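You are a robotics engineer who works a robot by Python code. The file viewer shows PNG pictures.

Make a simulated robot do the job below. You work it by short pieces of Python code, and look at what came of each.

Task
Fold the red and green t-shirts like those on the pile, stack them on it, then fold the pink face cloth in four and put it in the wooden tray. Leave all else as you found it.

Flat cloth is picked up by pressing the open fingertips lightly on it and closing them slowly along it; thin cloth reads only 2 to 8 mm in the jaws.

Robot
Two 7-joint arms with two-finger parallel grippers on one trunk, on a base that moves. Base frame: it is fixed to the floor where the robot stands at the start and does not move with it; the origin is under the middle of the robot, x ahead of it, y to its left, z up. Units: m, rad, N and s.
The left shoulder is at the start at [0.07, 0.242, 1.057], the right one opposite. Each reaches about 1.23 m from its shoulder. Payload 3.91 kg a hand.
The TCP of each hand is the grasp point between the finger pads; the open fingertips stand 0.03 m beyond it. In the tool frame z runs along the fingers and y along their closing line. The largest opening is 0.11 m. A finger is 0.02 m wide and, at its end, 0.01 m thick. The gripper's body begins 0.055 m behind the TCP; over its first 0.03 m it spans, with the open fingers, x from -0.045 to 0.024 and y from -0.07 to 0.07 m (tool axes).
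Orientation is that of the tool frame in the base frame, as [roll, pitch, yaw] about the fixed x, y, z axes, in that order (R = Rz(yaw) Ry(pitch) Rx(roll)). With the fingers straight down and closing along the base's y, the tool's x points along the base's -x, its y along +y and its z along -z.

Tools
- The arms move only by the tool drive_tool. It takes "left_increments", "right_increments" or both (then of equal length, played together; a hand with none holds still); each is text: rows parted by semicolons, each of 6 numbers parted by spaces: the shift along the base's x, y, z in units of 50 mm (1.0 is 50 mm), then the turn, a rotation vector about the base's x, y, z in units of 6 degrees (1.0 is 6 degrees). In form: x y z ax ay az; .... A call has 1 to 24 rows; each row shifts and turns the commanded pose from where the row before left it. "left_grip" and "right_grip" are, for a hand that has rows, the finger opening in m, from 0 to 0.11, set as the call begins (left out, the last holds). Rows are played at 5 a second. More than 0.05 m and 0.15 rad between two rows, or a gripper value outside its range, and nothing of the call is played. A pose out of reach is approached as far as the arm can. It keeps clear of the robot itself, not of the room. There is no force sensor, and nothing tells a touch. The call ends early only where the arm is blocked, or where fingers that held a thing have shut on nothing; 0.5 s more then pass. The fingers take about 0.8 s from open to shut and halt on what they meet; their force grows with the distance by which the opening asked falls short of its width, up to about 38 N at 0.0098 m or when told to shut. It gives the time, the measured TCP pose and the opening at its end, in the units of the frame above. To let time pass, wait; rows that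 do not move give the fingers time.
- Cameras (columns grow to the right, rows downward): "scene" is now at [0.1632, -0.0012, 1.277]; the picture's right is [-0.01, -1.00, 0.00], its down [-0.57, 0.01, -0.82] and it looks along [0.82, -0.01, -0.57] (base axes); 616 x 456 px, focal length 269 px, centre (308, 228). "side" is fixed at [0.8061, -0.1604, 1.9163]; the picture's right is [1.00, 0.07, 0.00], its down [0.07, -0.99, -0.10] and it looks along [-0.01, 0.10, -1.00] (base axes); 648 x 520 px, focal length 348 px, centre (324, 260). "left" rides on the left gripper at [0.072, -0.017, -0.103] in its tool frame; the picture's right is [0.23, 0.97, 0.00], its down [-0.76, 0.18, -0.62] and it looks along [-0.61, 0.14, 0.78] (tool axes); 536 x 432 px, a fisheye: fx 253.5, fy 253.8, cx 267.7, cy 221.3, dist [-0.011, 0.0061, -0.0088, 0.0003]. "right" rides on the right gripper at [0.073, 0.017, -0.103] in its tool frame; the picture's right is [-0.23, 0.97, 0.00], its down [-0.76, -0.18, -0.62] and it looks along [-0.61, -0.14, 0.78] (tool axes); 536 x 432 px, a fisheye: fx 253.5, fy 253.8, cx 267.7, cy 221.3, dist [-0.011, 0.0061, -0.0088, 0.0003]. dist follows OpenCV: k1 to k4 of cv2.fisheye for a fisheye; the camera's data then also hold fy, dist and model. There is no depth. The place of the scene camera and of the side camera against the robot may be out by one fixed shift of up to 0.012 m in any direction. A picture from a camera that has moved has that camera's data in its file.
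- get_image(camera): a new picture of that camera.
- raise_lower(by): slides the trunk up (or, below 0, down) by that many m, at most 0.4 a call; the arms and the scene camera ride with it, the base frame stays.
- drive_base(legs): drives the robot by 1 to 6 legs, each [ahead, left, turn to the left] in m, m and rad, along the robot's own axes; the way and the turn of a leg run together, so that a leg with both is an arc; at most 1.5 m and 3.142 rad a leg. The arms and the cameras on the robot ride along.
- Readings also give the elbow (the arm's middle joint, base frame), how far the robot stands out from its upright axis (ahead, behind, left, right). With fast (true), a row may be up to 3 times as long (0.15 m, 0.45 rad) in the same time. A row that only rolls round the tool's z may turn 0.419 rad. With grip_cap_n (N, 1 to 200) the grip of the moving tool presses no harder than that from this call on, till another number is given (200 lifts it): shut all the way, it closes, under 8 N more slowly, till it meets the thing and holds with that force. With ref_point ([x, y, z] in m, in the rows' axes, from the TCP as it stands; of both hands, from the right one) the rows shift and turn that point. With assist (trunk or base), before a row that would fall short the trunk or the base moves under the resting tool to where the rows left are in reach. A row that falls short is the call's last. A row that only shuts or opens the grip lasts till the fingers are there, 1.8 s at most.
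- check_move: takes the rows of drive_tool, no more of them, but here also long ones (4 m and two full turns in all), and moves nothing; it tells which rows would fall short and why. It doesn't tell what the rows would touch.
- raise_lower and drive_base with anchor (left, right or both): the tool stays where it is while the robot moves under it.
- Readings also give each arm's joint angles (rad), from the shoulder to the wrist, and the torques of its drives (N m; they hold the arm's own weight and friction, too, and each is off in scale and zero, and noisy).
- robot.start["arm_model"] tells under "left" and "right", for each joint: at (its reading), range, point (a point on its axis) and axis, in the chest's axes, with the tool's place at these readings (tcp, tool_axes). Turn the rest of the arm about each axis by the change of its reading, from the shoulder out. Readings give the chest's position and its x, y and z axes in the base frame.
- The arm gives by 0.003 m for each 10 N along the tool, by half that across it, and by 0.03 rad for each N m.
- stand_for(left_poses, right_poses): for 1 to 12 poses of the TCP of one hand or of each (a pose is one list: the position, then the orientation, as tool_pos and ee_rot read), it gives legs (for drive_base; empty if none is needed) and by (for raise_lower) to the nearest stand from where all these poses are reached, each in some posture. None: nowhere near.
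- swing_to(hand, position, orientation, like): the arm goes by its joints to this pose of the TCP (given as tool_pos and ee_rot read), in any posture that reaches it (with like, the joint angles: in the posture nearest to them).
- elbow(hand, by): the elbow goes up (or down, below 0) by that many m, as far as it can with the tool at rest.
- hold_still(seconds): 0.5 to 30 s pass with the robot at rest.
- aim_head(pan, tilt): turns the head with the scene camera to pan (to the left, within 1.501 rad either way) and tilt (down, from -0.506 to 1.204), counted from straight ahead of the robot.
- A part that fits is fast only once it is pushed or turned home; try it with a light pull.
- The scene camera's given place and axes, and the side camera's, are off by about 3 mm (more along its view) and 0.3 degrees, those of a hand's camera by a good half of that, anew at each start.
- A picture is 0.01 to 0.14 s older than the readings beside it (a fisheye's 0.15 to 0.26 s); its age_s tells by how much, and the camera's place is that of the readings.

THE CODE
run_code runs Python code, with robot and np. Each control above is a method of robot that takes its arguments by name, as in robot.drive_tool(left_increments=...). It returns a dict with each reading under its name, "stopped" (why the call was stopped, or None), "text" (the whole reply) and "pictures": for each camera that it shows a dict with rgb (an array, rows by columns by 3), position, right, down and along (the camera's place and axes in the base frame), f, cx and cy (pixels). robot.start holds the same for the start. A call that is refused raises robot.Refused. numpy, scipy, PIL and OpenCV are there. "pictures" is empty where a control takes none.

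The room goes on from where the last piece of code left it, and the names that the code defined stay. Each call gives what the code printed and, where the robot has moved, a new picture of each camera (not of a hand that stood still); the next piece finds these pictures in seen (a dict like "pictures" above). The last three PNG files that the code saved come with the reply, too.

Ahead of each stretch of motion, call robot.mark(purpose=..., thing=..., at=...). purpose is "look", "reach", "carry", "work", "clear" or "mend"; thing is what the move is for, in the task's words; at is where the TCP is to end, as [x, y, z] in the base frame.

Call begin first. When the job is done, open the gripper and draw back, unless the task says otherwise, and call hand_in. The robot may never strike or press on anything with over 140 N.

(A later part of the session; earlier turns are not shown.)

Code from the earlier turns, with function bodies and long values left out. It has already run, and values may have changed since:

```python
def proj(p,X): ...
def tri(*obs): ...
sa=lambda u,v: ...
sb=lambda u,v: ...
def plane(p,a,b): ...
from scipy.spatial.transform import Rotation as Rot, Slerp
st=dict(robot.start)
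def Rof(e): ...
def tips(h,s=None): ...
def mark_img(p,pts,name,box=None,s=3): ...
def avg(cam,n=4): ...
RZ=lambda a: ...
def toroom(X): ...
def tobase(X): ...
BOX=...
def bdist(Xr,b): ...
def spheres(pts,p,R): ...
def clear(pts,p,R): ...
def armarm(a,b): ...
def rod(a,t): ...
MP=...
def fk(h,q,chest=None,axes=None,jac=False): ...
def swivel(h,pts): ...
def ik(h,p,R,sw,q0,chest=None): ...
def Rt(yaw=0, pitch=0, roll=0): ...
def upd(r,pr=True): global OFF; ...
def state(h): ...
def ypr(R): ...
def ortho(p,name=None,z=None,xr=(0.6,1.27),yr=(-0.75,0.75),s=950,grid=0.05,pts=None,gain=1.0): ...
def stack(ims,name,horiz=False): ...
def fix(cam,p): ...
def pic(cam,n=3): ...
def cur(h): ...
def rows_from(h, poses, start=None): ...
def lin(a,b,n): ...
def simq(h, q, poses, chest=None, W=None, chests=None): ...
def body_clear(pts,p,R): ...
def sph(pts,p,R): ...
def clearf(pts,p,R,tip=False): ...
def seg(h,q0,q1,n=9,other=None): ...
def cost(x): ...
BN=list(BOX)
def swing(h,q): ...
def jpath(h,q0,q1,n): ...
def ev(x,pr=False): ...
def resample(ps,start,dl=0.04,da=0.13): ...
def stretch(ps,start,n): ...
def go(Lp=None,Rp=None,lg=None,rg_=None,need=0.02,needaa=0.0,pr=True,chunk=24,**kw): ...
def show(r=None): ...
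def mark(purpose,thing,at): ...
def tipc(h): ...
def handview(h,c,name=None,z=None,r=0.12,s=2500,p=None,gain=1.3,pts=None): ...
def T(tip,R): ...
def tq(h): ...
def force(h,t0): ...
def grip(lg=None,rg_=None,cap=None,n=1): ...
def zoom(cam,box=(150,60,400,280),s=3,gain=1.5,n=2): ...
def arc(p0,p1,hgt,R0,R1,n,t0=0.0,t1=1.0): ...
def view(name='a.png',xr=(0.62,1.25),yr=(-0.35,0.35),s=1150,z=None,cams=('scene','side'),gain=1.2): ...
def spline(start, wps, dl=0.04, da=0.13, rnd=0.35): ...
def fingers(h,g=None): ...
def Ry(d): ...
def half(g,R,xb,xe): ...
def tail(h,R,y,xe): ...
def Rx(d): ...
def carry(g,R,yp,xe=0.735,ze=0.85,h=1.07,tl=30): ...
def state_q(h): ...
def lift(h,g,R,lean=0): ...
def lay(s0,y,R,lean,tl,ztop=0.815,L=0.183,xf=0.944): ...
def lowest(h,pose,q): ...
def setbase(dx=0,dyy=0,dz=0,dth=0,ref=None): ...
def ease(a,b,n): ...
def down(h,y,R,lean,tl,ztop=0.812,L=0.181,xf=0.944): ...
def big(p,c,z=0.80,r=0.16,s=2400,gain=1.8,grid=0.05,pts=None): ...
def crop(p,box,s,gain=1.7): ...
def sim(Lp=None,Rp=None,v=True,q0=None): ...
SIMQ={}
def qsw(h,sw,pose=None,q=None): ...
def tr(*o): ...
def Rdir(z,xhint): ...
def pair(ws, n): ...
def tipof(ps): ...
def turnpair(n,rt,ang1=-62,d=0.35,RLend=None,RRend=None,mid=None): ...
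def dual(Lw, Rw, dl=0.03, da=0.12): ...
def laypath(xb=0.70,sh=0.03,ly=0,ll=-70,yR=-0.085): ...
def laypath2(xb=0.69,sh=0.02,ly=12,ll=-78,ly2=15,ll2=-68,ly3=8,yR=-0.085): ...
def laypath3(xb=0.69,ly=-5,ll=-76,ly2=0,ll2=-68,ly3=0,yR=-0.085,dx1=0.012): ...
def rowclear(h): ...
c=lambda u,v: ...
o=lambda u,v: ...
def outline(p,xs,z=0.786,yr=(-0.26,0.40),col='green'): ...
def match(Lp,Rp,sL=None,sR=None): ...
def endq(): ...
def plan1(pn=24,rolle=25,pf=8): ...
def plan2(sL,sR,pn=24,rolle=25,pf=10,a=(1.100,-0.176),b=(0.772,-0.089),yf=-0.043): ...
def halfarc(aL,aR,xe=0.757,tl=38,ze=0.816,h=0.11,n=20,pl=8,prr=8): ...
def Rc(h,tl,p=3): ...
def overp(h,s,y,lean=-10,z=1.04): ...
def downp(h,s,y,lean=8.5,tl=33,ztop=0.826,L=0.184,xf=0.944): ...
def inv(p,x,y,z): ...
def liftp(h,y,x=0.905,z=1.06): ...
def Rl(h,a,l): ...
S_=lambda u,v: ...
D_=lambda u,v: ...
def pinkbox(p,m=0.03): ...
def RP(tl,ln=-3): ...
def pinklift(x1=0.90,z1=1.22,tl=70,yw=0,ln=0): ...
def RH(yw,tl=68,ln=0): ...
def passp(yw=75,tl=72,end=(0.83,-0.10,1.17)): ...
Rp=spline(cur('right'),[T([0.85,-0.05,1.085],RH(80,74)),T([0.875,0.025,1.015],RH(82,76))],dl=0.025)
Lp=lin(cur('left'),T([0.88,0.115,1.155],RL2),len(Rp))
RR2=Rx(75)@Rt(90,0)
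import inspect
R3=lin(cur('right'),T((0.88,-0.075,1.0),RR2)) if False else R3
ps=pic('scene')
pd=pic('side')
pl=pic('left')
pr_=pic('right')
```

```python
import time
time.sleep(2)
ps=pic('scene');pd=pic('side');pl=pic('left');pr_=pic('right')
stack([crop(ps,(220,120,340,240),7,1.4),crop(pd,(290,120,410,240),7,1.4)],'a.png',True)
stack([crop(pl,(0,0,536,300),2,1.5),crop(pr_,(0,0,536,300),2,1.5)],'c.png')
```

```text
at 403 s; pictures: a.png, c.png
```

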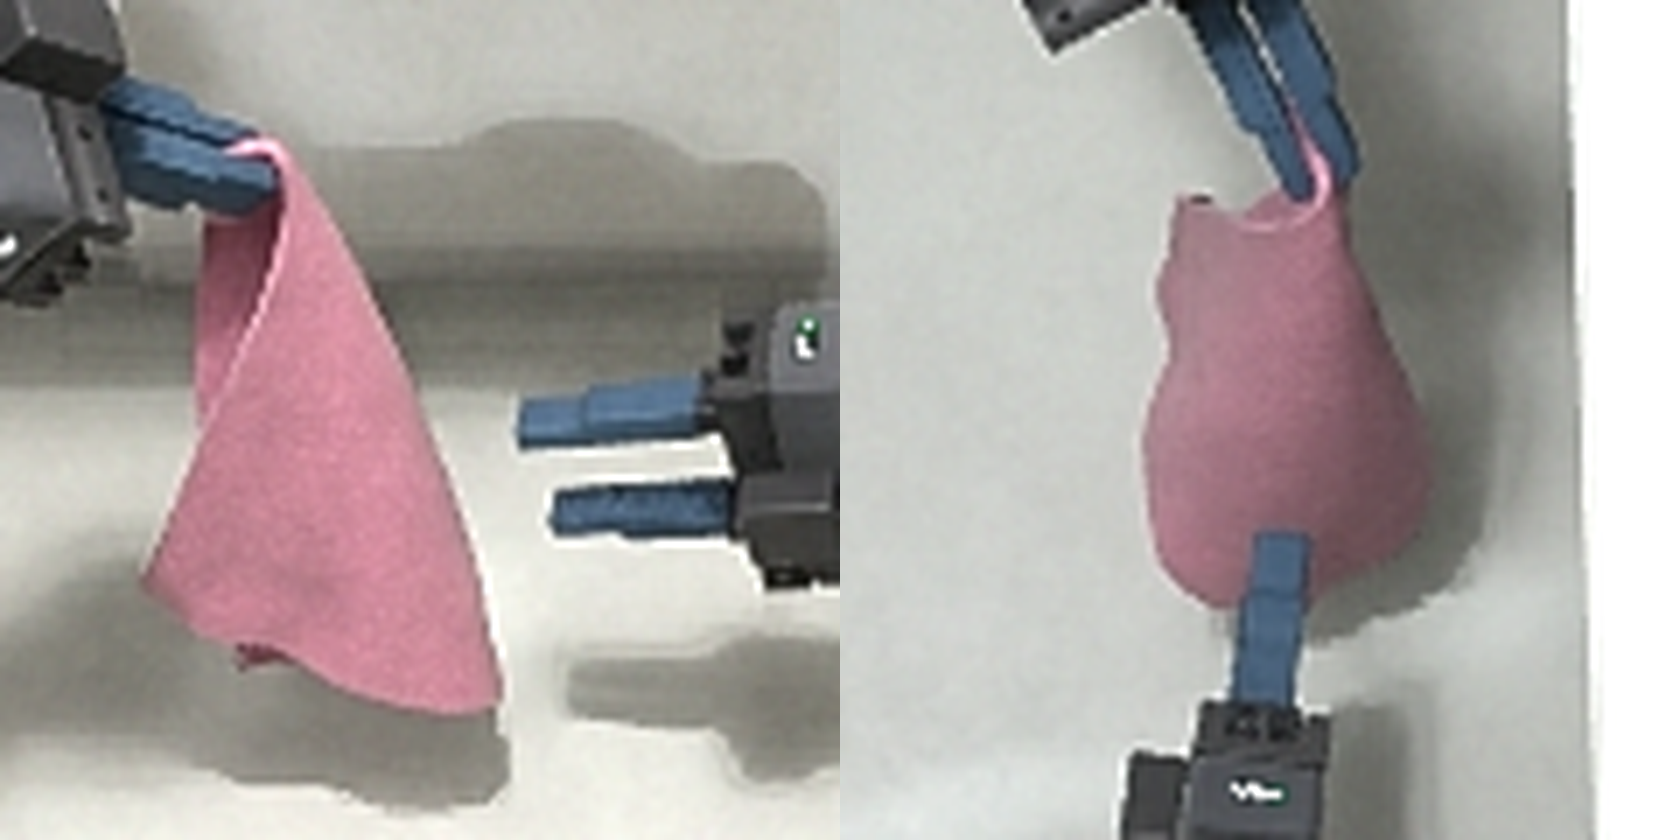

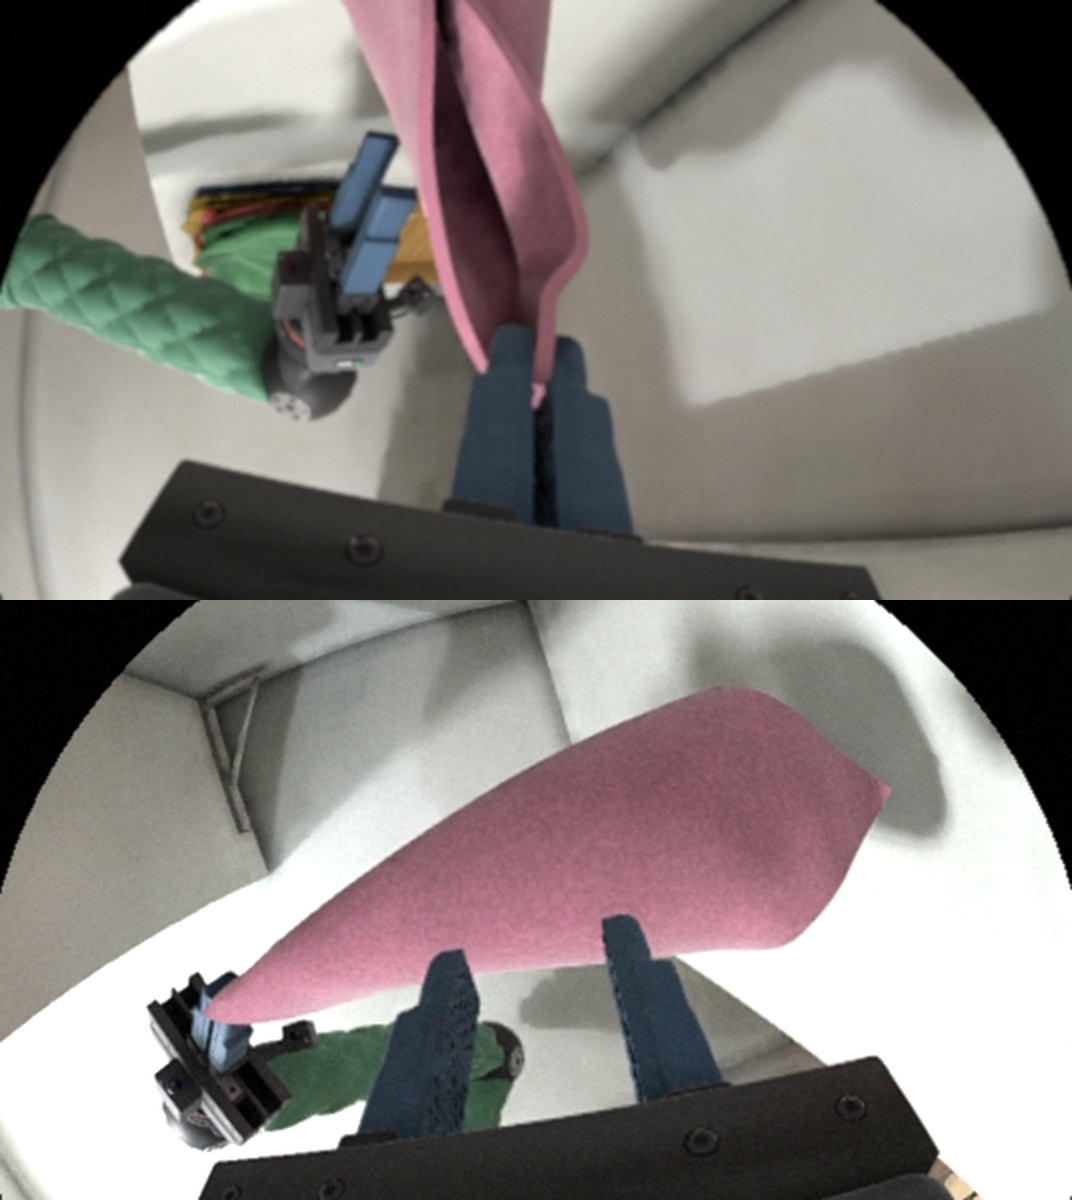

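```python
print('B',tr((ps,240.0-.5,202.6-.5),(pd,338.3-.5,148.3-.5)))
print('C2',tr((ps,254.3-.5,215-.5),(pd,342.1-.5,148.6-.5)))
print('D',tr((ps,291.4-.5,220-.5),(pr_,445,95)))
print(tipc('left'),tipc('right'))
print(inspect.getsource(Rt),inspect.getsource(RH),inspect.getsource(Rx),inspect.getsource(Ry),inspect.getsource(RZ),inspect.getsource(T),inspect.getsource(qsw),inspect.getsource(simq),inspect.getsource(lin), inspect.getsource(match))
print(BN);print(BOX)
```

```text
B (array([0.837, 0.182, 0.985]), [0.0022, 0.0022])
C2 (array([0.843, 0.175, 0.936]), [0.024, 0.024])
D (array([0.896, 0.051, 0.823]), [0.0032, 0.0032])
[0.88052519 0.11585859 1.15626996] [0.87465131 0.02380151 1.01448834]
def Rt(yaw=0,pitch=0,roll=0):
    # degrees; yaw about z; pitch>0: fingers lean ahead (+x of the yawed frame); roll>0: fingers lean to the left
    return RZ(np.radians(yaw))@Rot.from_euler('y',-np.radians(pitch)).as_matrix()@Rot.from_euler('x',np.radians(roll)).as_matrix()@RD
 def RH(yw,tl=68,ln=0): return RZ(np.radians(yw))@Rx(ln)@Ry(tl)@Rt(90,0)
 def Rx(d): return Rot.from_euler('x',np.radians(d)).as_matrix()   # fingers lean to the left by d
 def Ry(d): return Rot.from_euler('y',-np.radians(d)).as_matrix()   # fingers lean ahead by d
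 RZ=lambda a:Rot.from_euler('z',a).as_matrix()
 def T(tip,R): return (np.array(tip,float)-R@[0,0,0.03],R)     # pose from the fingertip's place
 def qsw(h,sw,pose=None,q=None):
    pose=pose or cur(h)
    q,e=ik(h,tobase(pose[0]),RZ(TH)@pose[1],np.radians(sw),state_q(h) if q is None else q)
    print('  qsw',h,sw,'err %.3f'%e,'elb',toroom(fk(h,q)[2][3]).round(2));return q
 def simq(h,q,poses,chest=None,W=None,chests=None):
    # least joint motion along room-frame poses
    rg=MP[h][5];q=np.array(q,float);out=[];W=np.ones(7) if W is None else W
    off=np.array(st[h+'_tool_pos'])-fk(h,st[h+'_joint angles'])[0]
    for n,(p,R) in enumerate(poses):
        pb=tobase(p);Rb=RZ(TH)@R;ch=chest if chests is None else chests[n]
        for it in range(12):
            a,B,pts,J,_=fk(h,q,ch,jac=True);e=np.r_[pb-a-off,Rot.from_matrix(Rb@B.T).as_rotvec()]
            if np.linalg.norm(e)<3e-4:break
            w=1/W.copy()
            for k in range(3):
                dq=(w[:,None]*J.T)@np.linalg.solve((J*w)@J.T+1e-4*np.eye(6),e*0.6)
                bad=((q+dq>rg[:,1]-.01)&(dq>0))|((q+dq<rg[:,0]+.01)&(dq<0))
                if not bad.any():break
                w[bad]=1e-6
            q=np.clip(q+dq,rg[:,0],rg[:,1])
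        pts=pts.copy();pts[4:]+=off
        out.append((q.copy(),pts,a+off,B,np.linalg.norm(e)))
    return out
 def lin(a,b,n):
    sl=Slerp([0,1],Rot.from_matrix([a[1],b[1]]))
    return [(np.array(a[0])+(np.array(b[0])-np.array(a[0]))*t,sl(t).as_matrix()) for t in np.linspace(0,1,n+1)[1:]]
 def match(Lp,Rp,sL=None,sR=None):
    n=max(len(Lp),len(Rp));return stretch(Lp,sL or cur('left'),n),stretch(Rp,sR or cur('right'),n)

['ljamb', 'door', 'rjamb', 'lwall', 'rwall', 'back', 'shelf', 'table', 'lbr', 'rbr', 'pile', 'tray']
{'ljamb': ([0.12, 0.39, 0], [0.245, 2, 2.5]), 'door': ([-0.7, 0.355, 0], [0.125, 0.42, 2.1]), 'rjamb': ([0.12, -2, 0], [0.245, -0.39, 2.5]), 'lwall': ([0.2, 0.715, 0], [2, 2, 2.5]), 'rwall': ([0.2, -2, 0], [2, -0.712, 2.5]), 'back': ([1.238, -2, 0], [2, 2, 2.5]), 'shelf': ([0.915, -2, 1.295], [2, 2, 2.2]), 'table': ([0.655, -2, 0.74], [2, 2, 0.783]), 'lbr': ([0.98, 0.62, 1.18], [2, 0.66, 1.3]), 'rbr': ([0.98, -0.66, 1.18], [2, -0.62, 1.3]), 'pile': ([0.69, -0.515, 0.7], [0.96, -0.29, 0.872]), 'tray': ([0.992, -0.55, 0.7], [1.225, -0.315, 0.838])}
at 403 s; pictures: none, as the robot has not moved
```

```python
print('tip?',tr((ps,254.3-.5,215-.5),(pr_,445,95)))
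pl=pic('left',4)
stack([crop(pl,(120,0,340,220),4.5,1.5)],'c.png')
B=np.array([0.837,0.182,0.985])
for P in [B,(0.86,0.18,0.95),(0.86,0.17,0.9),(0.896,0.051,0.823),(0.89,0.12,0.82)]:
    print(P,[proj(p,tobase(np.array(P))).round(0) for p in (ps,pd,pl,pr_)])
print(toroom(ps['position']),toroom(pd['position']),toroom(pl['position']),toroom(pr_['position']))
print(MP['right'][5])
```

```text
tip? (array([0.909, 0.151, 0.773]), [0.0482, 0.0482])
[0.837 0.182 0.985] [array([240., 202.]), array([338., 147.]), array([211., -66.]), array([273., 162.])]
(0.86, 0.18, 0.95) [array([244., 204.]), array([345., 153.]), array([235., -69.]), array([295., 137.])]
(0.86, 0.17, 0.9) [array([251., 214.]), array([344., 163.]), array([225., -73.]), array([334., 128.])]
(0.896, 0.051, 0.823) [array([290., 219.]), array([355., 208.]), array([211., -20.]), array([447.,  97.])]
(0.89, 0.12, 0.82) [array([270., 221.]), array([352., 187.]), array([226., -56.]), array([406.,  97.])]
[ 0.35667683 -0.00765519  1.5797    ] [ 0.79789115 -0.22577573  1.9163    ] [0.80347665 0.2430849  1.1884    ] [ 0.92793626 -0.11926015  1.0302    ]
[[-1.15192  2.96706]
 [-0.40143  2.56563]
 [-2.56563  2.56563]
 [ 0.03491  2.51327]
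 [-2.86234  2.86234]
 [-2.00713  2.00713]
 [-3.00197  3.00197]]
at 403 s; pictures: c.png
```

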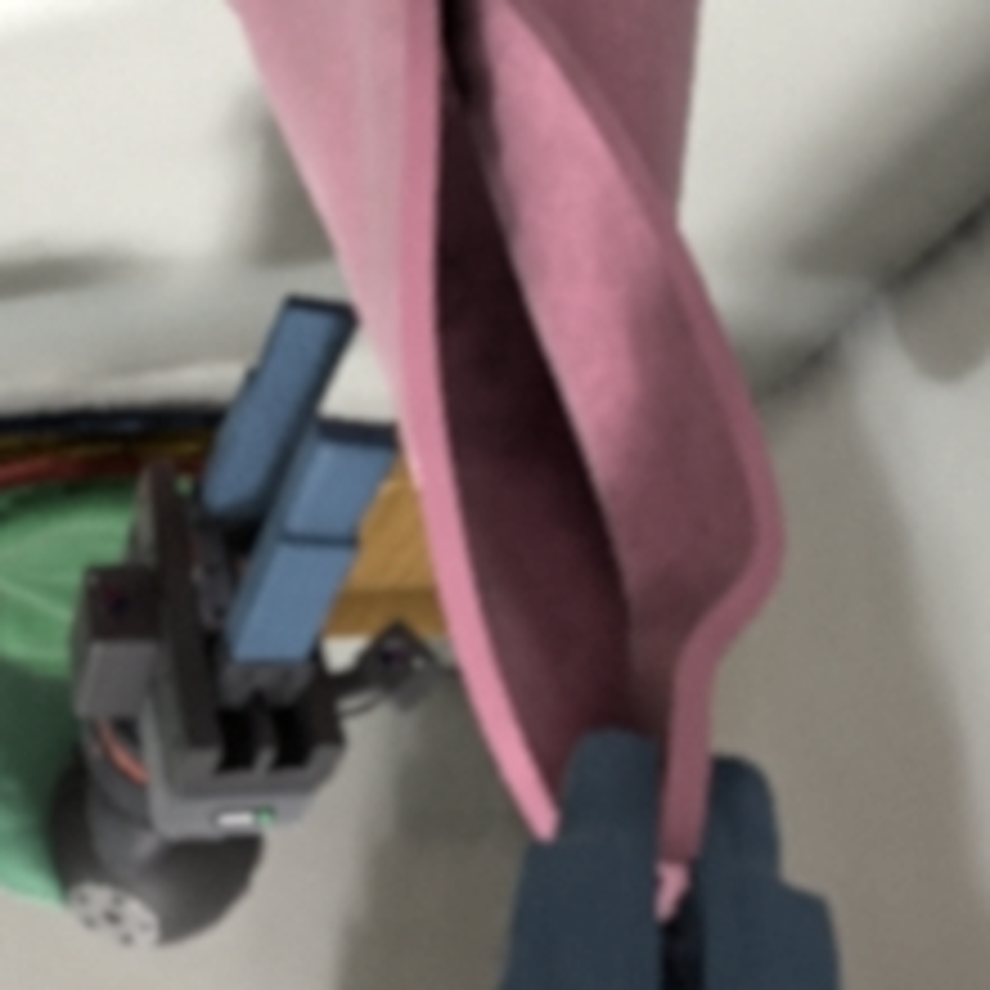

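```python
print([ (fk('left',st['left_joint angles'])[2][i]).round(3) for i in range(7)])
for (tx,ty,tz,rx,ry,yw) in [(0.81,0.10,1.15,0,0,30),(0.83,0.12,1.15,0,15,40),(0.85,0.12,1.15,-10,25,40),(0.85,0.14,1.15,0,30,40),(0.86,0.16,1.15,10,35,50),(0.83,0.12,1.15,-15,15,70),(0.84,0.14,1.15,-20,20,60)]:
    R=Rx(rx)@Ry(ry)@Rt(yw,0)
    mid=T(((0.88+tx)/2-0.015,(0.116+ty)/2,tz),Rx((rx-42)/2)@Ry((ry+28)/2)@Rt((yw-90)/2,0))
    L=spline(cur('left'),[mid,T((tx,ty,tz),R)])
    print((tx,ty,tz,rx,ry,yw));sim(L,None)
```

```text
[array([0.275, 0.17 , 1.393]), array([0.269, 0.257, 1.393]), array([0.32 , 0.376, 1.295]), array([0.474, 0.643, 1.072]), array([0.583, 0.54 , 1.138]), array([0.748, 0.296, 1.307]), array([0.776, 0.266, 1.272])]
(0.81, 0.1, 1.15, 0, 0, 30)
left n 16 clear (0.033, 'shelf', 'hand', 0) body 0.22 err 0.000 lim q6 0.01 q [ 1.02  0.66 -0.99  2.21  1.35 -2.    1.91] elb [0.68 0.54 1.18] sw -27
armarm (0.152, 'hand', 'hand', 15)
(0.83, 0.12, 1.15, 0, 15, 40)
left n 17 clear (0.033, 'shelf', 'hand', 0) body 0.20 err 0.000 lim q6 0.01 q [ 0.92  0.67 -0.9   2.3   1.04 -2.    1.97] elb [0.65 0.55 1.14] sw -31
armarm (0.173, 'hand', 'hand', 14)
(0.85, 0.12, 1.15, -10, 25, 40)
left n 16 clear (0.034, 'shelf', 'hand', 0) body 0.18 err 0.000 lim q6 0.01 q [ 0.6   0.51 -0.55  2.35  0.73 -2.    1.72] elb [0.59 0.49 1.02] sw -50
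armarm (0.186, 'hand', 'hand', 9)
(0.85, 0.14, 1.15, 0, 30, 40)
left n 16 clear (0.034, 'shelf', 'hand', 0) body 0.18 err 0.000 lim q6 0.01 q [ 0.7   0.62 -0.72  2.38  0.65 -2.    1.75] elb [0.6  0.53 1.07] sw -40
armarm (0.183, 'hand', 'hand', 12)
(0.86, 0.16, 1.15, 10, 35, 50)
left n 17 clear (0.034, 'shelf', 'hand', 0) body 0.18 err 0.000 lim q6 0.01 q [ 0.82  0.7  -0.89  2.38  0.56 -2.    1.91] elb [0.62 0.57 1.12] sw -31
armarm (0.177, 'cam', 'hand', 16)
(0.83, 0.12, 1.15, -15, 15, 70)
left n 21 clear (0.033, 'shelf', 'hand', 0) body 0.18 err 0.000 lim q6 0.01 q [ 0.61  0.54 -0.51  2.32  0.98 -2.    2.33] elb [0.59 0.5  1.03] sw -49
armarm (0.197, 'hand', 'hand', 4)
(0.84, 0.14, 1.15, -20, 20, 60)
left n 20 clear (0.033, 'shelf', 'hand', 0) body 0.17 err 0.000 lim q6 0.01 q [ 0.48  0.44 -0.32  2.35  0.86 -2.    2.  ] elb [0.55 0.46 0.97] sw -59
armarm (0.201, 'hand', 'hand', 1)
at 403 s; pictures: none, as the robot has not moved
```

```python
def RL(head,el,roll=-20):
    # fingers heading/elevation; closing axis level when roll=0; camera below
    R=RZ(np.radians(head))@Ry(90+el)@Rt(0,0)
    return R@Rot.from_euler('z',np.radians(roll)).as_matrix()
Rc_=cur('left')[1];print(Rc_.round(2))
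for r in(-30,-28,28): print(r,Rot.from_matrix(RL(-51.5,-41,r)@Rc_.T).magnitude())
```

```text
[[-0.    0.88  0.47]
 [ 0.74  0.32 -0.59]
 [-0.67  0.35 -0.65]]
-30 1.002393851061025
-28 0.967487440614093
28 0.010342911451958208
at 403 s; pictures: none, as the robot has not moved
```

```python
def RR(head,el,roll=0,up=False):
    R=RZ(np.radians(head))@Ry(90+el)@Rt(0,0)
    return R@Rot.from_euler('z',np.radians(roll+(180 if up else 0))).as_matrix()
print(Rot.from_matrix(RR(90,-15)@RR2.T).magnitude(),Rot.from_matrix(RR(80,-18,90)@cur('right')[1].T).magnitude(),Rot.from_matrix(RR(80,-18,-90)@cur('right')[1].T).magnitude())
for (tx,ty,tz,hd,el) in [(1.0,0.30,1.15,45,-25),(0.98,0.35,1.15,55,-25),(1.0,0.2,1.15,45,-25),(0.95,0.38,1.15,65,-30),(1.02,0.3,1.15,35,-25)]:
    R=RL(hd,el,28);tip=np.array((tx,ty,tz))
    mid=T((tip+tipc('left'))/2+(0.02,0,0),RL((hd-51)/2,(el-41)/2+5,28))
    L=spline(cur('left'),[mid,T(tip,R)])
    Bp=tip+RZ(np.radians(hd+51.5))@np.array((-0.043,0.066,-0.171))
    for up in(False,True):
        Rr=RR(hd-28.5,-20,0,up)
        Rw=spline(cur('right'),[T(Bp-0.12*Rr[:,2]+(0,-0.05,0),Rr),T(Bp-0.07*Rr[:,2],Rr),T(Bp+0.02*Rr[:,2],Rr)])
        print((tx,ty,tz,hd,el),up,Bp.round(2));sim(*match(L,Rw))
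```

```text
2.7034438199567774e-16 3.1362528990161804 0.07567981657410669
(1.0, 0.3, 1.15, 45, -25) False [0.94 0.25 0.98]
left n 20 clear (0.024, 'shelf', 'fa', 19) body 0.17 err 0.000 lim q6 0.14 q [ 0.5   0.44 -0.52  2.09 -0.46 -1.87  0.5 ] elb [0.55 0.45 0.97] sw -54
right n 20 clear (0.079, 'rjamb', 'sh', 0) body -0.06 err 0.000 lim q2 0.01 q [ 0.02 -0.39 -0.55  1.74 -0.57 -0.75  0.23] elb [ 0.33 -0.02  0.9 ] sw -111
armarm (0.018, 'fa', 'fa', 18)
(1.0, 0.3, 1.15, 45, -25) True [0.94 0.25 0.98]
left n 16 clear (0.024, 'shelf', 'fa', 15) body 0.18 err 0.000 lim q6 0.14 q [ 0.5   0.44 -0.52  2.09 -0.46 -1.87  0.51] elb [0.55 0.45 0.97] sw -54
right n 16 clear (0.079, 'rjamb', 'sh', 0) body -0.06 err 0.000 lim q2 0.17 q [ 0.14 -0.23 -0.69  1.74 -0.58 -0.87 -2.66] elb [ 0.39 -0.1   0.88] sw -95
armarm (-0.008, 'cam', 'cam', 14)
(0.98, 0.35, 1.15, 55, -25) False [0.93 0.29 0.98]
left n 20 clear (0.02, 'shelf', 'fa', 19) body 0.19 err 0.000 lim q6 0.03 q [ 0.49  0.48 -0.48  2.08 -0.51 -1.97  0.55] elb [0.55 0.47 0.98] sw -53
right n 20 clear (0.079, 'rjamb', 'sh', 0) body -0.06 err 0.000 lim q2 0.01 q [ 0.03 -0.39 -0.56  1.73 -0.35 -0.73  0.02] elb [ 0.33 -0.02  0.9 ] sw -110
armarm (0.028, 'fa', 'fa', 19)
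(0.98, 0.35, 1.15, 55, -25) True [0.93 0.29 0.98]
left n 16 clear (0.02, 'shelf', 'fa', 15) body 0.19 err 0.000 lim q6 0.03 q [ 0.49  0.48 -0.49  2.08 -0.51 -1.97  0.55] elb [0.55 0.47 0.98] sw -53
right n 16 clear (0.079, 'rjamb', 'sh', 0) body -0.06 err 0.000 lim q7 0.10 q [ 0.15 -0.24 -0.7   1.73 -0.39 -0.8  -2.85] elb [ 0.39 -0.1   0.88] sw -95
armarm (-0.009, 'cam', 'cam', 14)
(1.0, 0.2, 1.15, 45, -25) False [0.94 0.15 0.98]
left n 20 clear (0.024, 'shelf', 'fa', 19) body 0.14 err 0.000 lim q6 0.05 q [ 0.57  0.32 -0.65  2.04 -0.57 -1.96  0.52] elb [0.59 0.38 0.97] sw -57
right n 20 clear (0.079, 'rjamb', 'sh', 0) body -0.06 err 0.000 lim q2 0.01 q [-0.06 -0.39 -0.39  1.89 -0.34 -0.74 -0.07] elb [ 0.29 -0.03  0.9 ] sw -116
armarm (0.023, 'fa', 'fa', 19)
(1.0, 0.2, 1.15, 45, -25) True [0.94 0.15 0.98]
left n 16 clear (0.024, 'shelf', 'fa', 15) body 0.14 err 0.000 lim q6 0.05 q [ 0.57  0.32 -0.65  2.04 -0.57 -1.96  0.52] elb [0.59 0.38 0.97] sw -57
right n 16 clear (0.079, 'rjamb', 'sh', 0) body -0.05 err 0.000 lim q7 0.16 q [ 0.09 -0.13 -0.6   1.89 -0.42 -0.86 -2.79] elb [ 0.37 -0.16  0.87] sw -93
armarm (-0.007, 'cam', 'cam', 14)
(0.95, 0.38, 1.15, 65, -30) False [0.91 0.31 0.98]
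left n 19 clear (0.005, 'shelf', 'fa', 18) body 0.12 err 0.000 lim q6 0.01 q [ 0.42  0.28 -0.26  2.09 -0.73 -2.    0.37] elb [0.53 0.38 0.93] sw -69
right n 19 clear (0.079, 'rjamb', 'sh', 0) body -0.06 err 0.000 lim q2 0.01 q [ 0.02 -0.39 -0.55  1.74 -0.1  -0.75 -0.24] elb [ 0.33 -0.02  0.9 ] sw -111
armarm (0.009, 'fa', 'fa', 18)
(0.95, 0.38, 1.15, 65, -30) True [0.91 0.31 0.98]
left n 16 clear (0.005, 'shelf', 'fa', 15) body 0.15 err 0.000 lim q6 0.01 q [ 0.42  0.28 -0.26  2.09 -0.73 -2.    0.37] elb [0.53 0.38 0.93] sw -69
right n 16 clear (0.079, 'rjamb', 'sh', 0) body -0.06 err 0.000 lim q7 0.01 q [ 0.19 -0.18 -0.75  1.74 -0.17 -0.79 -2.97] elb [ 0.41 -0.13  0.88] sw -90
armarm (0.002, 'cam', 'cam', 14)
(1.02, 0.3, 1.15, 35, -25) False [0.95 0.26 0.98]
left n 21 clear (0.026, 'shelf', 'fa', 20) body 0.18 err 0.000 lim q4 0.19 q [ 0.48  0.47 -0.48  2.1  -0.34 -1.71  0.44] elb [0.54 0.47 0.97] sw -54
right n 21 clear (0.079, 'rjamb', 'sh', 0) body -0.06 err 0.000 lim q2 0.01 q [ 0.08 -0.39 -0.61  1.66 -0.86 -0.84  0.57] elb [ 0.36 -0.02  0.91] sw -107
armarm (0.002, 'fa', 'fa', 19)
(1.02, 0.3, 1.15, 35, -25) True [0.95 0.26 0.98]
left n 16 clear (0.026, 'shelf', 'fa', 15) body 0.19 err 0.000 lim q4 0.19 q [ 0.48  0.48 -0.48  2.1  -0.34 -1.71  0.44] elb [0.54 0.47 0.97] sw -54
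right n 16 clear (0.079, 'rjamb', 'sh', 0) body -0.06 err 0.000 lim q2 0.14 q [ 0.18 -0.26 -0.73  1.66 -0.8  -0.97 -2.43] elb [ 0.41 -0.08  0.89] sw -94
armarm (-0.008, 'fa', 'cam', 13)
at 403 s; pictures: none, as the robot has not moved
```

```python
for sw in(-20,0,20,35):
    q=qsw('left',sw)
    a,Bm,pts=fk('left',q)[:3];print(sw,q.round(2),clear(pts,a,Bm))
    for (tx,ty,tz,rx,ry,yw) in [(0.81,0.08,1.15,0,0,40),(0.84,0.08,1.15,0,12,40)]:
        R=Rx(rx)@Ry(ry)@Rt(yw,0)
        mid=T(((0.88+tx)/2-0.015,(0.116+ty)/2,tz),Rx((rx-42)/2)@Ry((ry+28)/2)@Rt((yw-90)/2,0))
        L=spline(cur('left'),[mid,T((tx,ty,tz),R)])
        print((tx,ty,tz,rx,ry,yw));sim(L,None,q0={'left':q})
```

```text
qsw left -20 err 0.000 elb [0.54 0.67 1.19]
-20 [ 0.81  0.99 -0.9   2.31  1.06 -1.01 -0.19] (-0.019, 'lwall', 'up')
(0.81, 0.08, 1.15, 0, 0, 40)
left n 18 clear (-0.012, 'lwall', 'up', 0) body 0.25 err 0.000 lim q6 0.01 q [ 1.04  0.62 -1.01  2.2   1.34 -2.    2.11] elb [0.69 0.53 1.18] sw -27
armarm (0.143, 'hand', 'hand', 17)
(0.84, 0.08, 1.15, 0, 12, 40)
left n 17 clear (-0.011, 'lwall', 'up', 0) body 0.23 err 0.000 lim q6 0.01 q [ 0.99  0.6  -0.97  2.23  1.09 -2.    2.02] elb [0.68 0.52 1.16] sw -30
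armarm (0.147, 'hand', 'hand', 16)
  qsw left 0 err 0.000 elb [0.56 0.7  1.34]
0 [ 1.39  1.1  -1.57  2.31  1.03 -0.72  0.03] (-0.047, 'lwall', 'up')
(0.81, 0.08, 1.15, 0, 0, 40)
left n 18 clear (-0.042, 'lwall', 'up', 0) body 0.27 err 0.000 lim q4 0.18 q [ 1.46  0.73 -1.49  2.2   1.52 -1.63  2.16] elb [0.71 0.57 1.35] sw -4
armarm (0.143, 'hand', 'hand', 17)
(0.84, 0.08, 1.15, 0, 12, 40)
left n 17 clear (-0.042, 'lwall', 'up', 0) body 0.27 err 0.000 lim q4 0.17 q [ 1.39  0.73 -1.42  2.23  1.28 -1.66  2.16] elb [0.71 0.57 1.32] sw -7
armarm (0.147, 'hand', 'hand', 16)
  qsw left 20 err 0.000 elb [0.59 0.68 1.5 ]
20 [ 1.97  0.99 -2.24  2.32  0.85 -0.45  0.38] (-0.02, 'lwall', 'up')
(0.81, 0.08, 1.15, 0, 0, 40)
left n 18 clear (-0.015, 'lwall', 'up', 0) body 0.26 err 0.000 lim q4 0.18 q [ 1.99  0.64 -2.08  2.2   1.71 -1.19  2.14] elb [0.71 0.54 1.56] sw 24
armarm (0.143, 'hand', 'hand', 17)
(0.84, 0.08, 1.15, 0, 12, 40)
left n 17 clear (-0.017, 'lwall', 'up', 0) body 0.27 err 0.000 lim q4 0.17 q [ 1.88  0.68 -1.97  2.23  1.43 -1.26  2.25] elb [0.71 0.55 1.52] sw 18
armarm (0.147, 'hand', 'hand', 16)
  qsw left 35 err 0.001 elb [0.61 0.62 1.6 ]
35 [ 2.22  0.83 -2.56  2.32  0.44 -0.3   0.9 ] (0.032, 'lwall', 'up')
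(0.81, 0.08, 1.15, 0, 0, 40)
left n 18 clear (0.032, 'shelf', 'hand', 0) body 0.20 err 0.000 lim q3 0.01 q [ 2.3   0.41 -2.45  2.2   1.94 -0.81  2.03] elb [0.68 0.43 1.71] sw 48
armarm (0.143, 'hand', 'hand', 17)
(0.84, 0.08, 1.15, 0, 12, 40)
left n 17 clear (0.033, 'shelf', 'hand', 0) body 0.22 err 0.000 lim q3 0.02 q [ 2.2   0.51 -2.33  2.23  1.56 -0.93  2.28] elb [0.69 0.48 1.66] sw 39
armarm (0.147, 'hand', 'hand', 16)
at 403 s; pictures: none, as the robot has not moved
```

```python
L=spline(cur('left'),[T((0.84,0.09,1.155),Rx(-28)@Ry(17)@Rt(-60,0)),T((0.83,0.06,1.155),Rx(-12)@Ry(10)@Rt(-15,0))])
Rw=spline(cur('right'),[T((0.86,-0.06,1.015),RR(80,-18,-60)),T((0.83,-0.10,1.0),RR(80,-18,0))])
Lp,Rp=match(L,Rw);sim(Lp,Rp)
for sw in(-75,-60):
    q=qsw('right',sw);sim(Lp,Rp,q0={'right':q})
```

```text
left n 13 clear (0.031, 'shelf', 'hand', 0) body 0.21 err 0.000 lim q6 0.01 q [ 0.79  0.51 -0.72  2.26  1.07 -2.    1.01] elb [0.65 0.48 1.07] sw -43
right n 13 clear (0.073, 'pile', 'cam', 12) body -0.00 err 0.000 lim q6 0.25 q [ 0.04 -0.07  0.17  2.07  1.23 -1.75 -1.07] elb [ 0.34 -0.22  0.86] sw -95
armarm (0.213, 'hand', 'hand', 0)
  qsw right -75 err 0.000 elb [ 0.4  -0.34  0.87]
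left n 13 clear (0.031, 'shelf', 'hand', 0) body 0.21 err 0.000 lim q6 0.01 q [ 0.79  0.51 -0.72  2.26  1.07 -2.    1.01] elb [0.65 0.48 1.07] sw -43
right n 13 clear (0.031, 'rjamb', 'up', 12) body 0.10 err 0.000 lim q4 0.44 q [ 0.02  0.23 -0.03  2.07  1.4  -1.45 -0.99] elb [ 0.33 -0.37  0.87] sw -74
armarm (0.213, 'hand', 'hand', 0)
  qsw right -60 err 0.000 elb [ 0.43 -0.44  0.91]
left n 13 clear (0.031, 'shelf', 'hand', 0) body 0.21 err 0.000 lim q6 0.01 q [ 0.79  0.51 -0.72  2.26  1.07 -2.    1.01] elb [0.65 0.48 1.07] sw -43
right n 13 clear (0.015, 'rjamb', 'up', 12) body 0.17 err 0.000 lim q4 0.44 q [ 0.07  0.54 -0.27  2.07  1.56 -1.11 -0.96] elb [ 0.36 -0.52  0.93] sw -53
armarm (0.213, 'hand', 'hand', 0)
at 403 s; pictures: none, as the robot has not moved
```

```python
L=spline(cur('left'),[T((0.85,0.05,1.155),Rx(-30)@Ry(20)@Rt(-55,0))])
Rw=spline(cur('right'),[T((0.88,-0.07,1.015),RR(82,-18,-55)),T((0.88,-0.12,1.0),RR(85,-16,0))])
Lp,Rp=match(L,Rw);sim(Lp,Rp)
qL=SIMQ['left'][-1][0];qR=SIMQ['right'][-1][0]
for sw in(-20,-10,0):
    q=qsw('left',sw,Lp[-1],qL);a,Bm,pts=fk('left',q)[:3];print(sw,q.round(2),clear(pts,a,Bm))
    for rx,ry,yw,tp in[(0,14,45,(0.85,0.06,1.155)),(-5,20,70,(0.86,0.06,1.155))]:
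        L2=spline(Lp[-1],[T(tp,Rx(rx)@Ry(ry)@Rt(yw,0))]);sim(L2,[Rp[-1]],q0={'left':q,'right':qR})
```

```text
left n 12 clear (0.03, 'shelf', 'hand', 0) body 0.22 err 0.000 lim q4 0.19 q [ 0.65  0.58 -0.63  2.31  0.98 -1.64  0.29] elb [0.59 0.52 1.04] sw -44
right n 12 clear (0.054, 'pile', 'fa', 11) body 0.02 err 0.000 lim q6 0.23 q [ 0.15 -0.01  0.17  1.92  1.33 -1.78 -1.11] elb [ 0.4  -0.25  0.87] sw -92
armarm (0.214, 'hand', 'hand', 0)
  qsw left -20 err 0.000 elb [0.63 0.62 1.21]
-20 [ 1.02  0.83 -1.08  2.31  1.1  -1.29  0.49] (0.039, 'lwall', 'up')
left n 13 clear (0.024, 'shelf', 'hand', 12) body 0.24 err 0.000 lim q6 0.01 q [ 1.01  0.57 -0.99  2.21  1.05 -2.    2.12] elb [0.7  0.5  1.16] sw -30
right n 13 clear (0.054, 'pile', 'fa', 0) body 0.03 err 0.000 lim q6 0.23 q [ 0.15 -0.01  0.17  1.92  1.33 -1.78 -1.11] elb [ 0.4  -0.25  0.87] sw -92
armarm (0.269, 'hand', 'hand', 7)
left n 16 clear (0.019, 'shelf', 'hand', 15) body 0.23 err 0.000 lim q6 0.02 q [ 0.86  0.53 -0.85  2.25  0.88 -1.99  2.46] elb [0.67 0.49 1.1 ] sw -38
right n 16 clear (0.054, 'pile', 'fa', 0) body 0.03 err 0.000 lim q6 0.23 q [ 0.15 -0.01  0.17  1.92  1.33 -1.78 -1.11] elb [ 0.4  -0.25  0.87] sw -92
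armarm (0.268, 'cam', 'hand', 15)
  qsw left -10 err 0.000 elb [0.64 0.64 1.28]
-10 [ 1.24  0.89 -1.33  2.31  1.13 -1.14  0.57] (0.02, 'lwall', 'up')
left n 13 clear (0.024, 'shelf', 'hand', 12) body 0.26 err 0.000 lim q6 0.19 q [ 1.21  0.65 -1.22  2.21  1.17 -1.82  2.21] elb [0.71 0.54 1.25] sw -17
right n 13 clear (0.054, 'pile', 'fa', 0) body 0.03 err 0.000 lim q6 0.23 q [ 0.15 -0.01  0.17  1.92  1.33 -1.78 -1.11] elb [ 0.4  -0.25  0.87] sw -92
armarm (0.269, 'hand', 'hand', 7)
left n 16 clear (0.019, 'shelf', 'hand', 15) body 0.26 err 0.000 lim q4 0.18 q [ 1.09  0.66 -1.1   2.25  1.02 -1.79  2.61] elb [0.69 0.54 1.2 ] sw -23
right n 16 clear (0.054, 'pile', 'fa', 0) body 0.03 err 0.000 lim q6 0.23 q [ 0.15 -0.01  0.17  1.92  1.33 -1.78 -1.11] elb [ 0.4  -0.25  0.87] sw -92
armarm (0.268, 'cam', 'hand', 15)
  qsw left 0 err 0.000 elb [0.65 0.64 1.36]
0 [ 1.49  0.9  -1.6   2.31  1.15 -0.99  0.65] (0.014, 'lwall', 'up')
left n 13 clear (0.02, 'lwall', 'up', 0) body 0.28 err 0.000 lim q4 0.19 q [ 1.45  0.69 -1.48  2.21  1.26 -1.63  2.28] elb [0.72 0.56 1.34] sw -5
right n 13 clear (0.054, 'pile', 'fa', 0) body 0.03 err 0.000 lim q6 0.23 q [ 0.15 -0.01  0.17  1.92  1.33 -1.78 -1.11] elb [ 0.4  -0.25  0.87] sw -92
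armarm (0.269, 'hand', 'hand', 7)
left n 16 clear (0.017, 'lwall', 'up', 0) body 0.27 err 0.000 lim q4 0.18 q [ 1.33  0.72 -1.37  2.25  1.12 -1.61  2.71] elb [0.7  0.57 1.3 ] sw -10
right n 16 clear (0.054, 'pile', 'fa', 0) body 0.03 err 0.000 lim q6 0.23 q [ 0.15 -0.01  0.17  1.92  1.33 -1.78 -1.11] elb [ 0.4  -0.25  0.87] sw -92
armarm (0.268, 'cam', 'hand', 15)
at 403 s; pictures: none, as the robot has not moved
```

```python
L=spline(cur('left'),[T((0.85,0.03,1.155),Rx(-30)@Ry(20)@Rt(-55,0))])
Rw=spline(cur('right'),[T((0.88,-0.08,1.015),RR(82,-18,-55)),T((0.88,-0.135,1.01),RR(85,-16,0))])
Lp,Rp=match(L,Rw);sim(Lp,Rp)
mark('mend','pink face cloth',Lp[-1][0])
go(Lp,Rp,rg_=0.034)
```

```text
left n 12 clear (0.03, 'shelf', 'hand', 0) body 0.21 err 0.000 lim q4 0.19 q [ 0.66  0.54 -0.65  2.3   0.95 -1.66  0.3 ] elb [0.6  0.5  1.04] sw -45
right n 12 clear (0.06, 'pile', 'fa', 11) body 0.02 err 0.000 lim q6 0.22 q [ 0.16  0.01  0.18  1.92  1.36 -1.79 -1.09] elb [ 0.41 -0.26  0.87] sw -91
armarm (0.215, 'hand', 'hand', 0)
t 406.0 base [0.2217, 0.0103, 0.064] chest 1.3919
left [0.8404 0.0429 1.1789] ypr [-49.  35.  -3.] gap 0.0026 elb [0.6  0.5  1.04] sw -45 (0.043, 'shelf', 'hand') q [ 0.66  0.55 -0.65  2.31  0.94 -1.65  0.3 ] tq [25.55, 11.62, 10.71, 8.7]
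right [ 0.8779 -0.1644  1.0185] ypr [85. 74.  0.] gap 0.0337 elb [ 0.4  -0.31  0.87] sw -84 (0.061, 'pile', 'fa') q [ 0.14  0.1   0.11  1.93  1.42 -1.7  -1.08] tq [27.05, 1.7, -0.65, 13.94]
armarm (0.278, 'hand', 'hand')
at 406 s; pictures: scene, right, left, side
```

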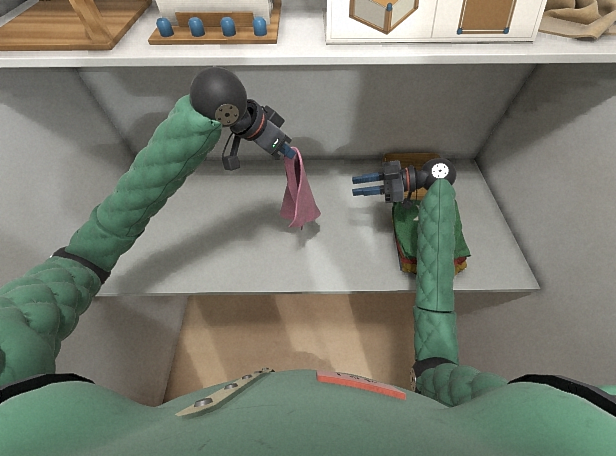

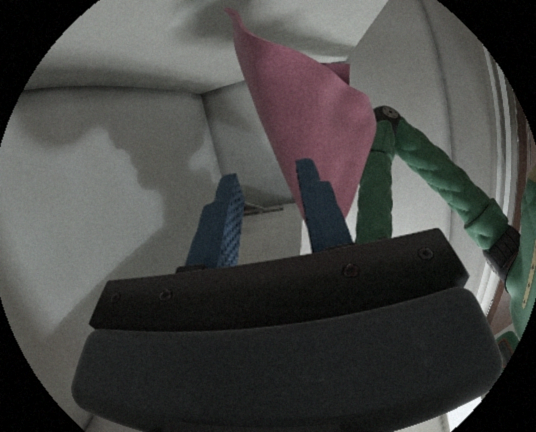

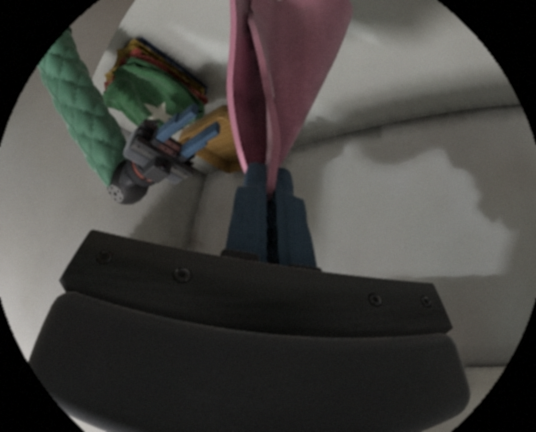

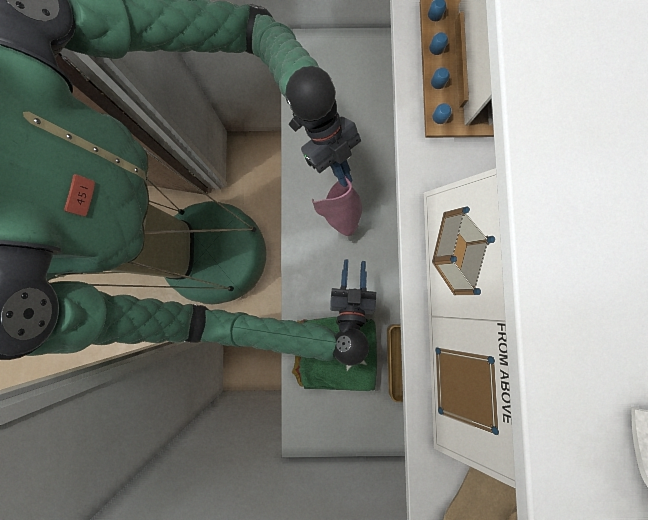

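```python
time.sleep(3)
ps=pic('scene');pd=pic('side');pl=pic('left');pr_=pic('right')
stack([crop(ps,(245,130,355,240),7,1.4),crop(pd,(290,150,400,260),7,1.4)],'a.png',True)
stack([crop(pl,(150,0,400,220),3,1.5),crop(pr_,(180,0,430,220),3,1.8)],'c.png',True)
```

```text
at 410 s; pictures: a.png, c.png
```

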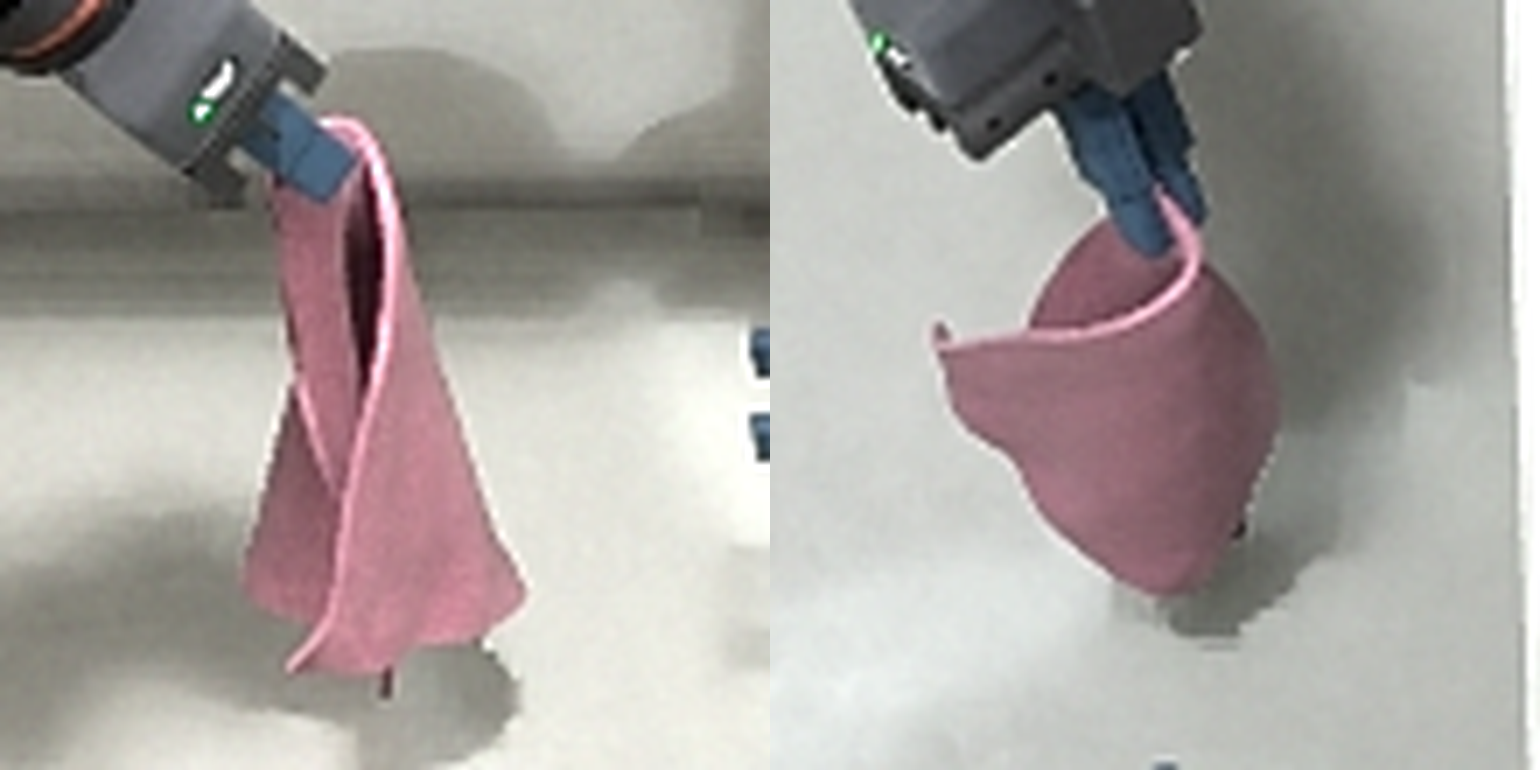

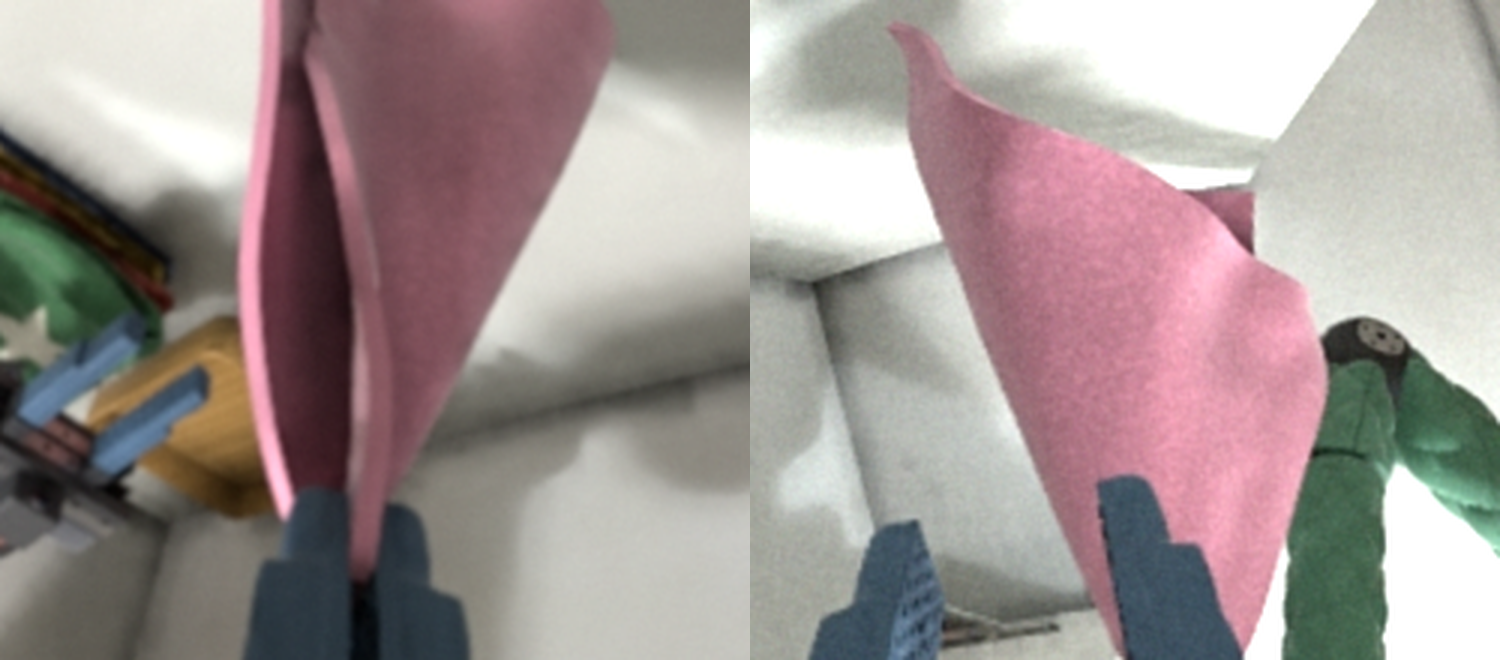

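```python
print('B',tr((ps,286.4-.5,225.4-.5),(pd,314-.5,196.4-.5)),tipc('left'))
for sw in(-20,-10):
    q=qsw('left',sw);a,Bm,pts=fk('left',q)[:3];print(sw,q.round(2),clear(pts,a,Bm))
    for rx,ry,yw,tp in[(-8,24,35,(0.88,0.09,1.155)),(-5,28,45,(0.89,0.10,1.155))]:
        L2=spline(cur('left'),[T(tp,Rx(rx)@Ry(ry)@Rt(yw,0))]);sim(L2,None,q0={'left':q})
```

```text
B (array([0.769, 0.048, 0.971]), [0.0011, 0.0011]) [0.85060777 0.02883518 1.15444927]
  qsw left -20 err 0.000 elb [0.64 0.6  1.21]
-20 [ 1.05  0.8  -1.11  2.31  1.09 -1.3   0.52] (0.047, 'shelf', 'hand')
left n 12 clear (0.019, 'shelf', 'hand', 11) body 0.26 err 0.000 lim q4 0.20 q [ 0.95  0.69 -0.95  2.27  0.93 -1.77  1.89] elb [0.65 0.56 1.16] sw -28
armarm (0.278, 'hand', 'hand', 0)
left n 13 clear (0.013, 'shelf', 'hand', 12) body 0.25 err 0.000 lim q4 0.19 q [ 0.91  0.68 -0.92  2.28  0.82 -1.81  2.  ] elb [0.65 0.55 1.14] sw -30
armarm (0.278, 'hand', 'hand', 0)
  qsw left -10 err 0.000 elb [0.66 0.62 1.28]
-10 [ 1.26  0.85 -1.34  2.31  1.12 -1.15  0.6 ] (0.037, 'lwall', 'up')
left n 12 clear (0.019, 'shelf', 'hand', 11) body 0.28 err 0.000 lim q4 0.20 q [ 1.17  0.78 -1.2   2.27  1.01 -1.61  2.  ] elb [0.67 0.59 1.25] sw -16
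armarm (0.278, 'hand', 'hand', 0)
left n 13 clear (0.013, 'shelf', 'hand', 12) body 0.28 err 0.000 lim q4 0.19 q [ 1.13  0.77 -1.16  2.28  0.92 -1.66  2.14] elb [0.67 0.59 1.23] sw -18
armarm (0.278, 'hand', 'hand', 0)
at 410 s; pictures: none, as the robot has not moved
```

```python
mark('mend','pink face cloth',T((0.865,0.09,1.145),Rx(-8)@Ry(23)@Rt(40,0))[0])
r=upd(robot.elbow(hand='left',by=0.17),False);show(r)
L2=spline(cur('left'),[T((0.865,0.09,1.145),Rx(-8)@Ry(23)@Rt(40,0))],da=0.11);sim(L2,None)
go(L2,None)
```

```text
t 411.4 base [0.2217, 0.0103, 0.064] chest 1.3931
left [0.8397 0.0432 1.179 ] ypr [-49.  35.  -3.] gap 0.0026 elb [0.65 0.6  1.21] sw -19 (0.043, 'shelf', 'hand') q [ 1.05  0.8  -1.12  2.31  1.07 -1.29  0.52] tq [27.21, 10.19, 15.33, 5.75]
right [ 0.8779 -0.1635  1.0191] ypr [85. 74. -0.] gap 0.0337 elb [ 0.4  -0.31  0.87] sw -84 (0.062, 'pile', 'fa') q [ 0.14  0.1   0.11  1.93  1.42 -1.7  -1.09] tq [26.23, 1.82, -0.04, 14.02]
armarm (0.277, 'hand', 'hand')
left n 15 clear (0.032, 'shelf', 'hand', 14) body 0.26 err 0.000 lim q4 0.19 q [ 0.92  0.69 -0.94  2.29  0.92 -1.78  1.98] elb [0.65 0.56 1.15] sw -29
armarm (0.277, 'hand', 'hand', 0)
t 416.1 base [0.2217, 0.0103, 0.064] chest 1.3922
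left [0.8541 0.0922 1.1737] ypr [ 44.  12. -21.] gap 0.0026 elb [0.65 0.56 1.15] sw -29 (0.031, 'shelf', 'hand') q [ 0.92  0.69 -0.94  2.29  0.91 -1.78  1.98] tq [27.41, 11.95, 13.51, 7.0]
right [ 0.8781 -0.1638  1.0191] ypr [85. 74. -0.] gap 0.0337 elb [ 0.4  -0.31  0.87] sw -84 (0.061, 'pile', 'fa') q [ 0.14  0.1   0.11  1.93  1.42 -1.7  -1.08] tq [26.5, 2.41, -0.89, 14.45]
armarm (0.3, 'cam', 'hand')
at 416 s; pictures: scene, left, side
```

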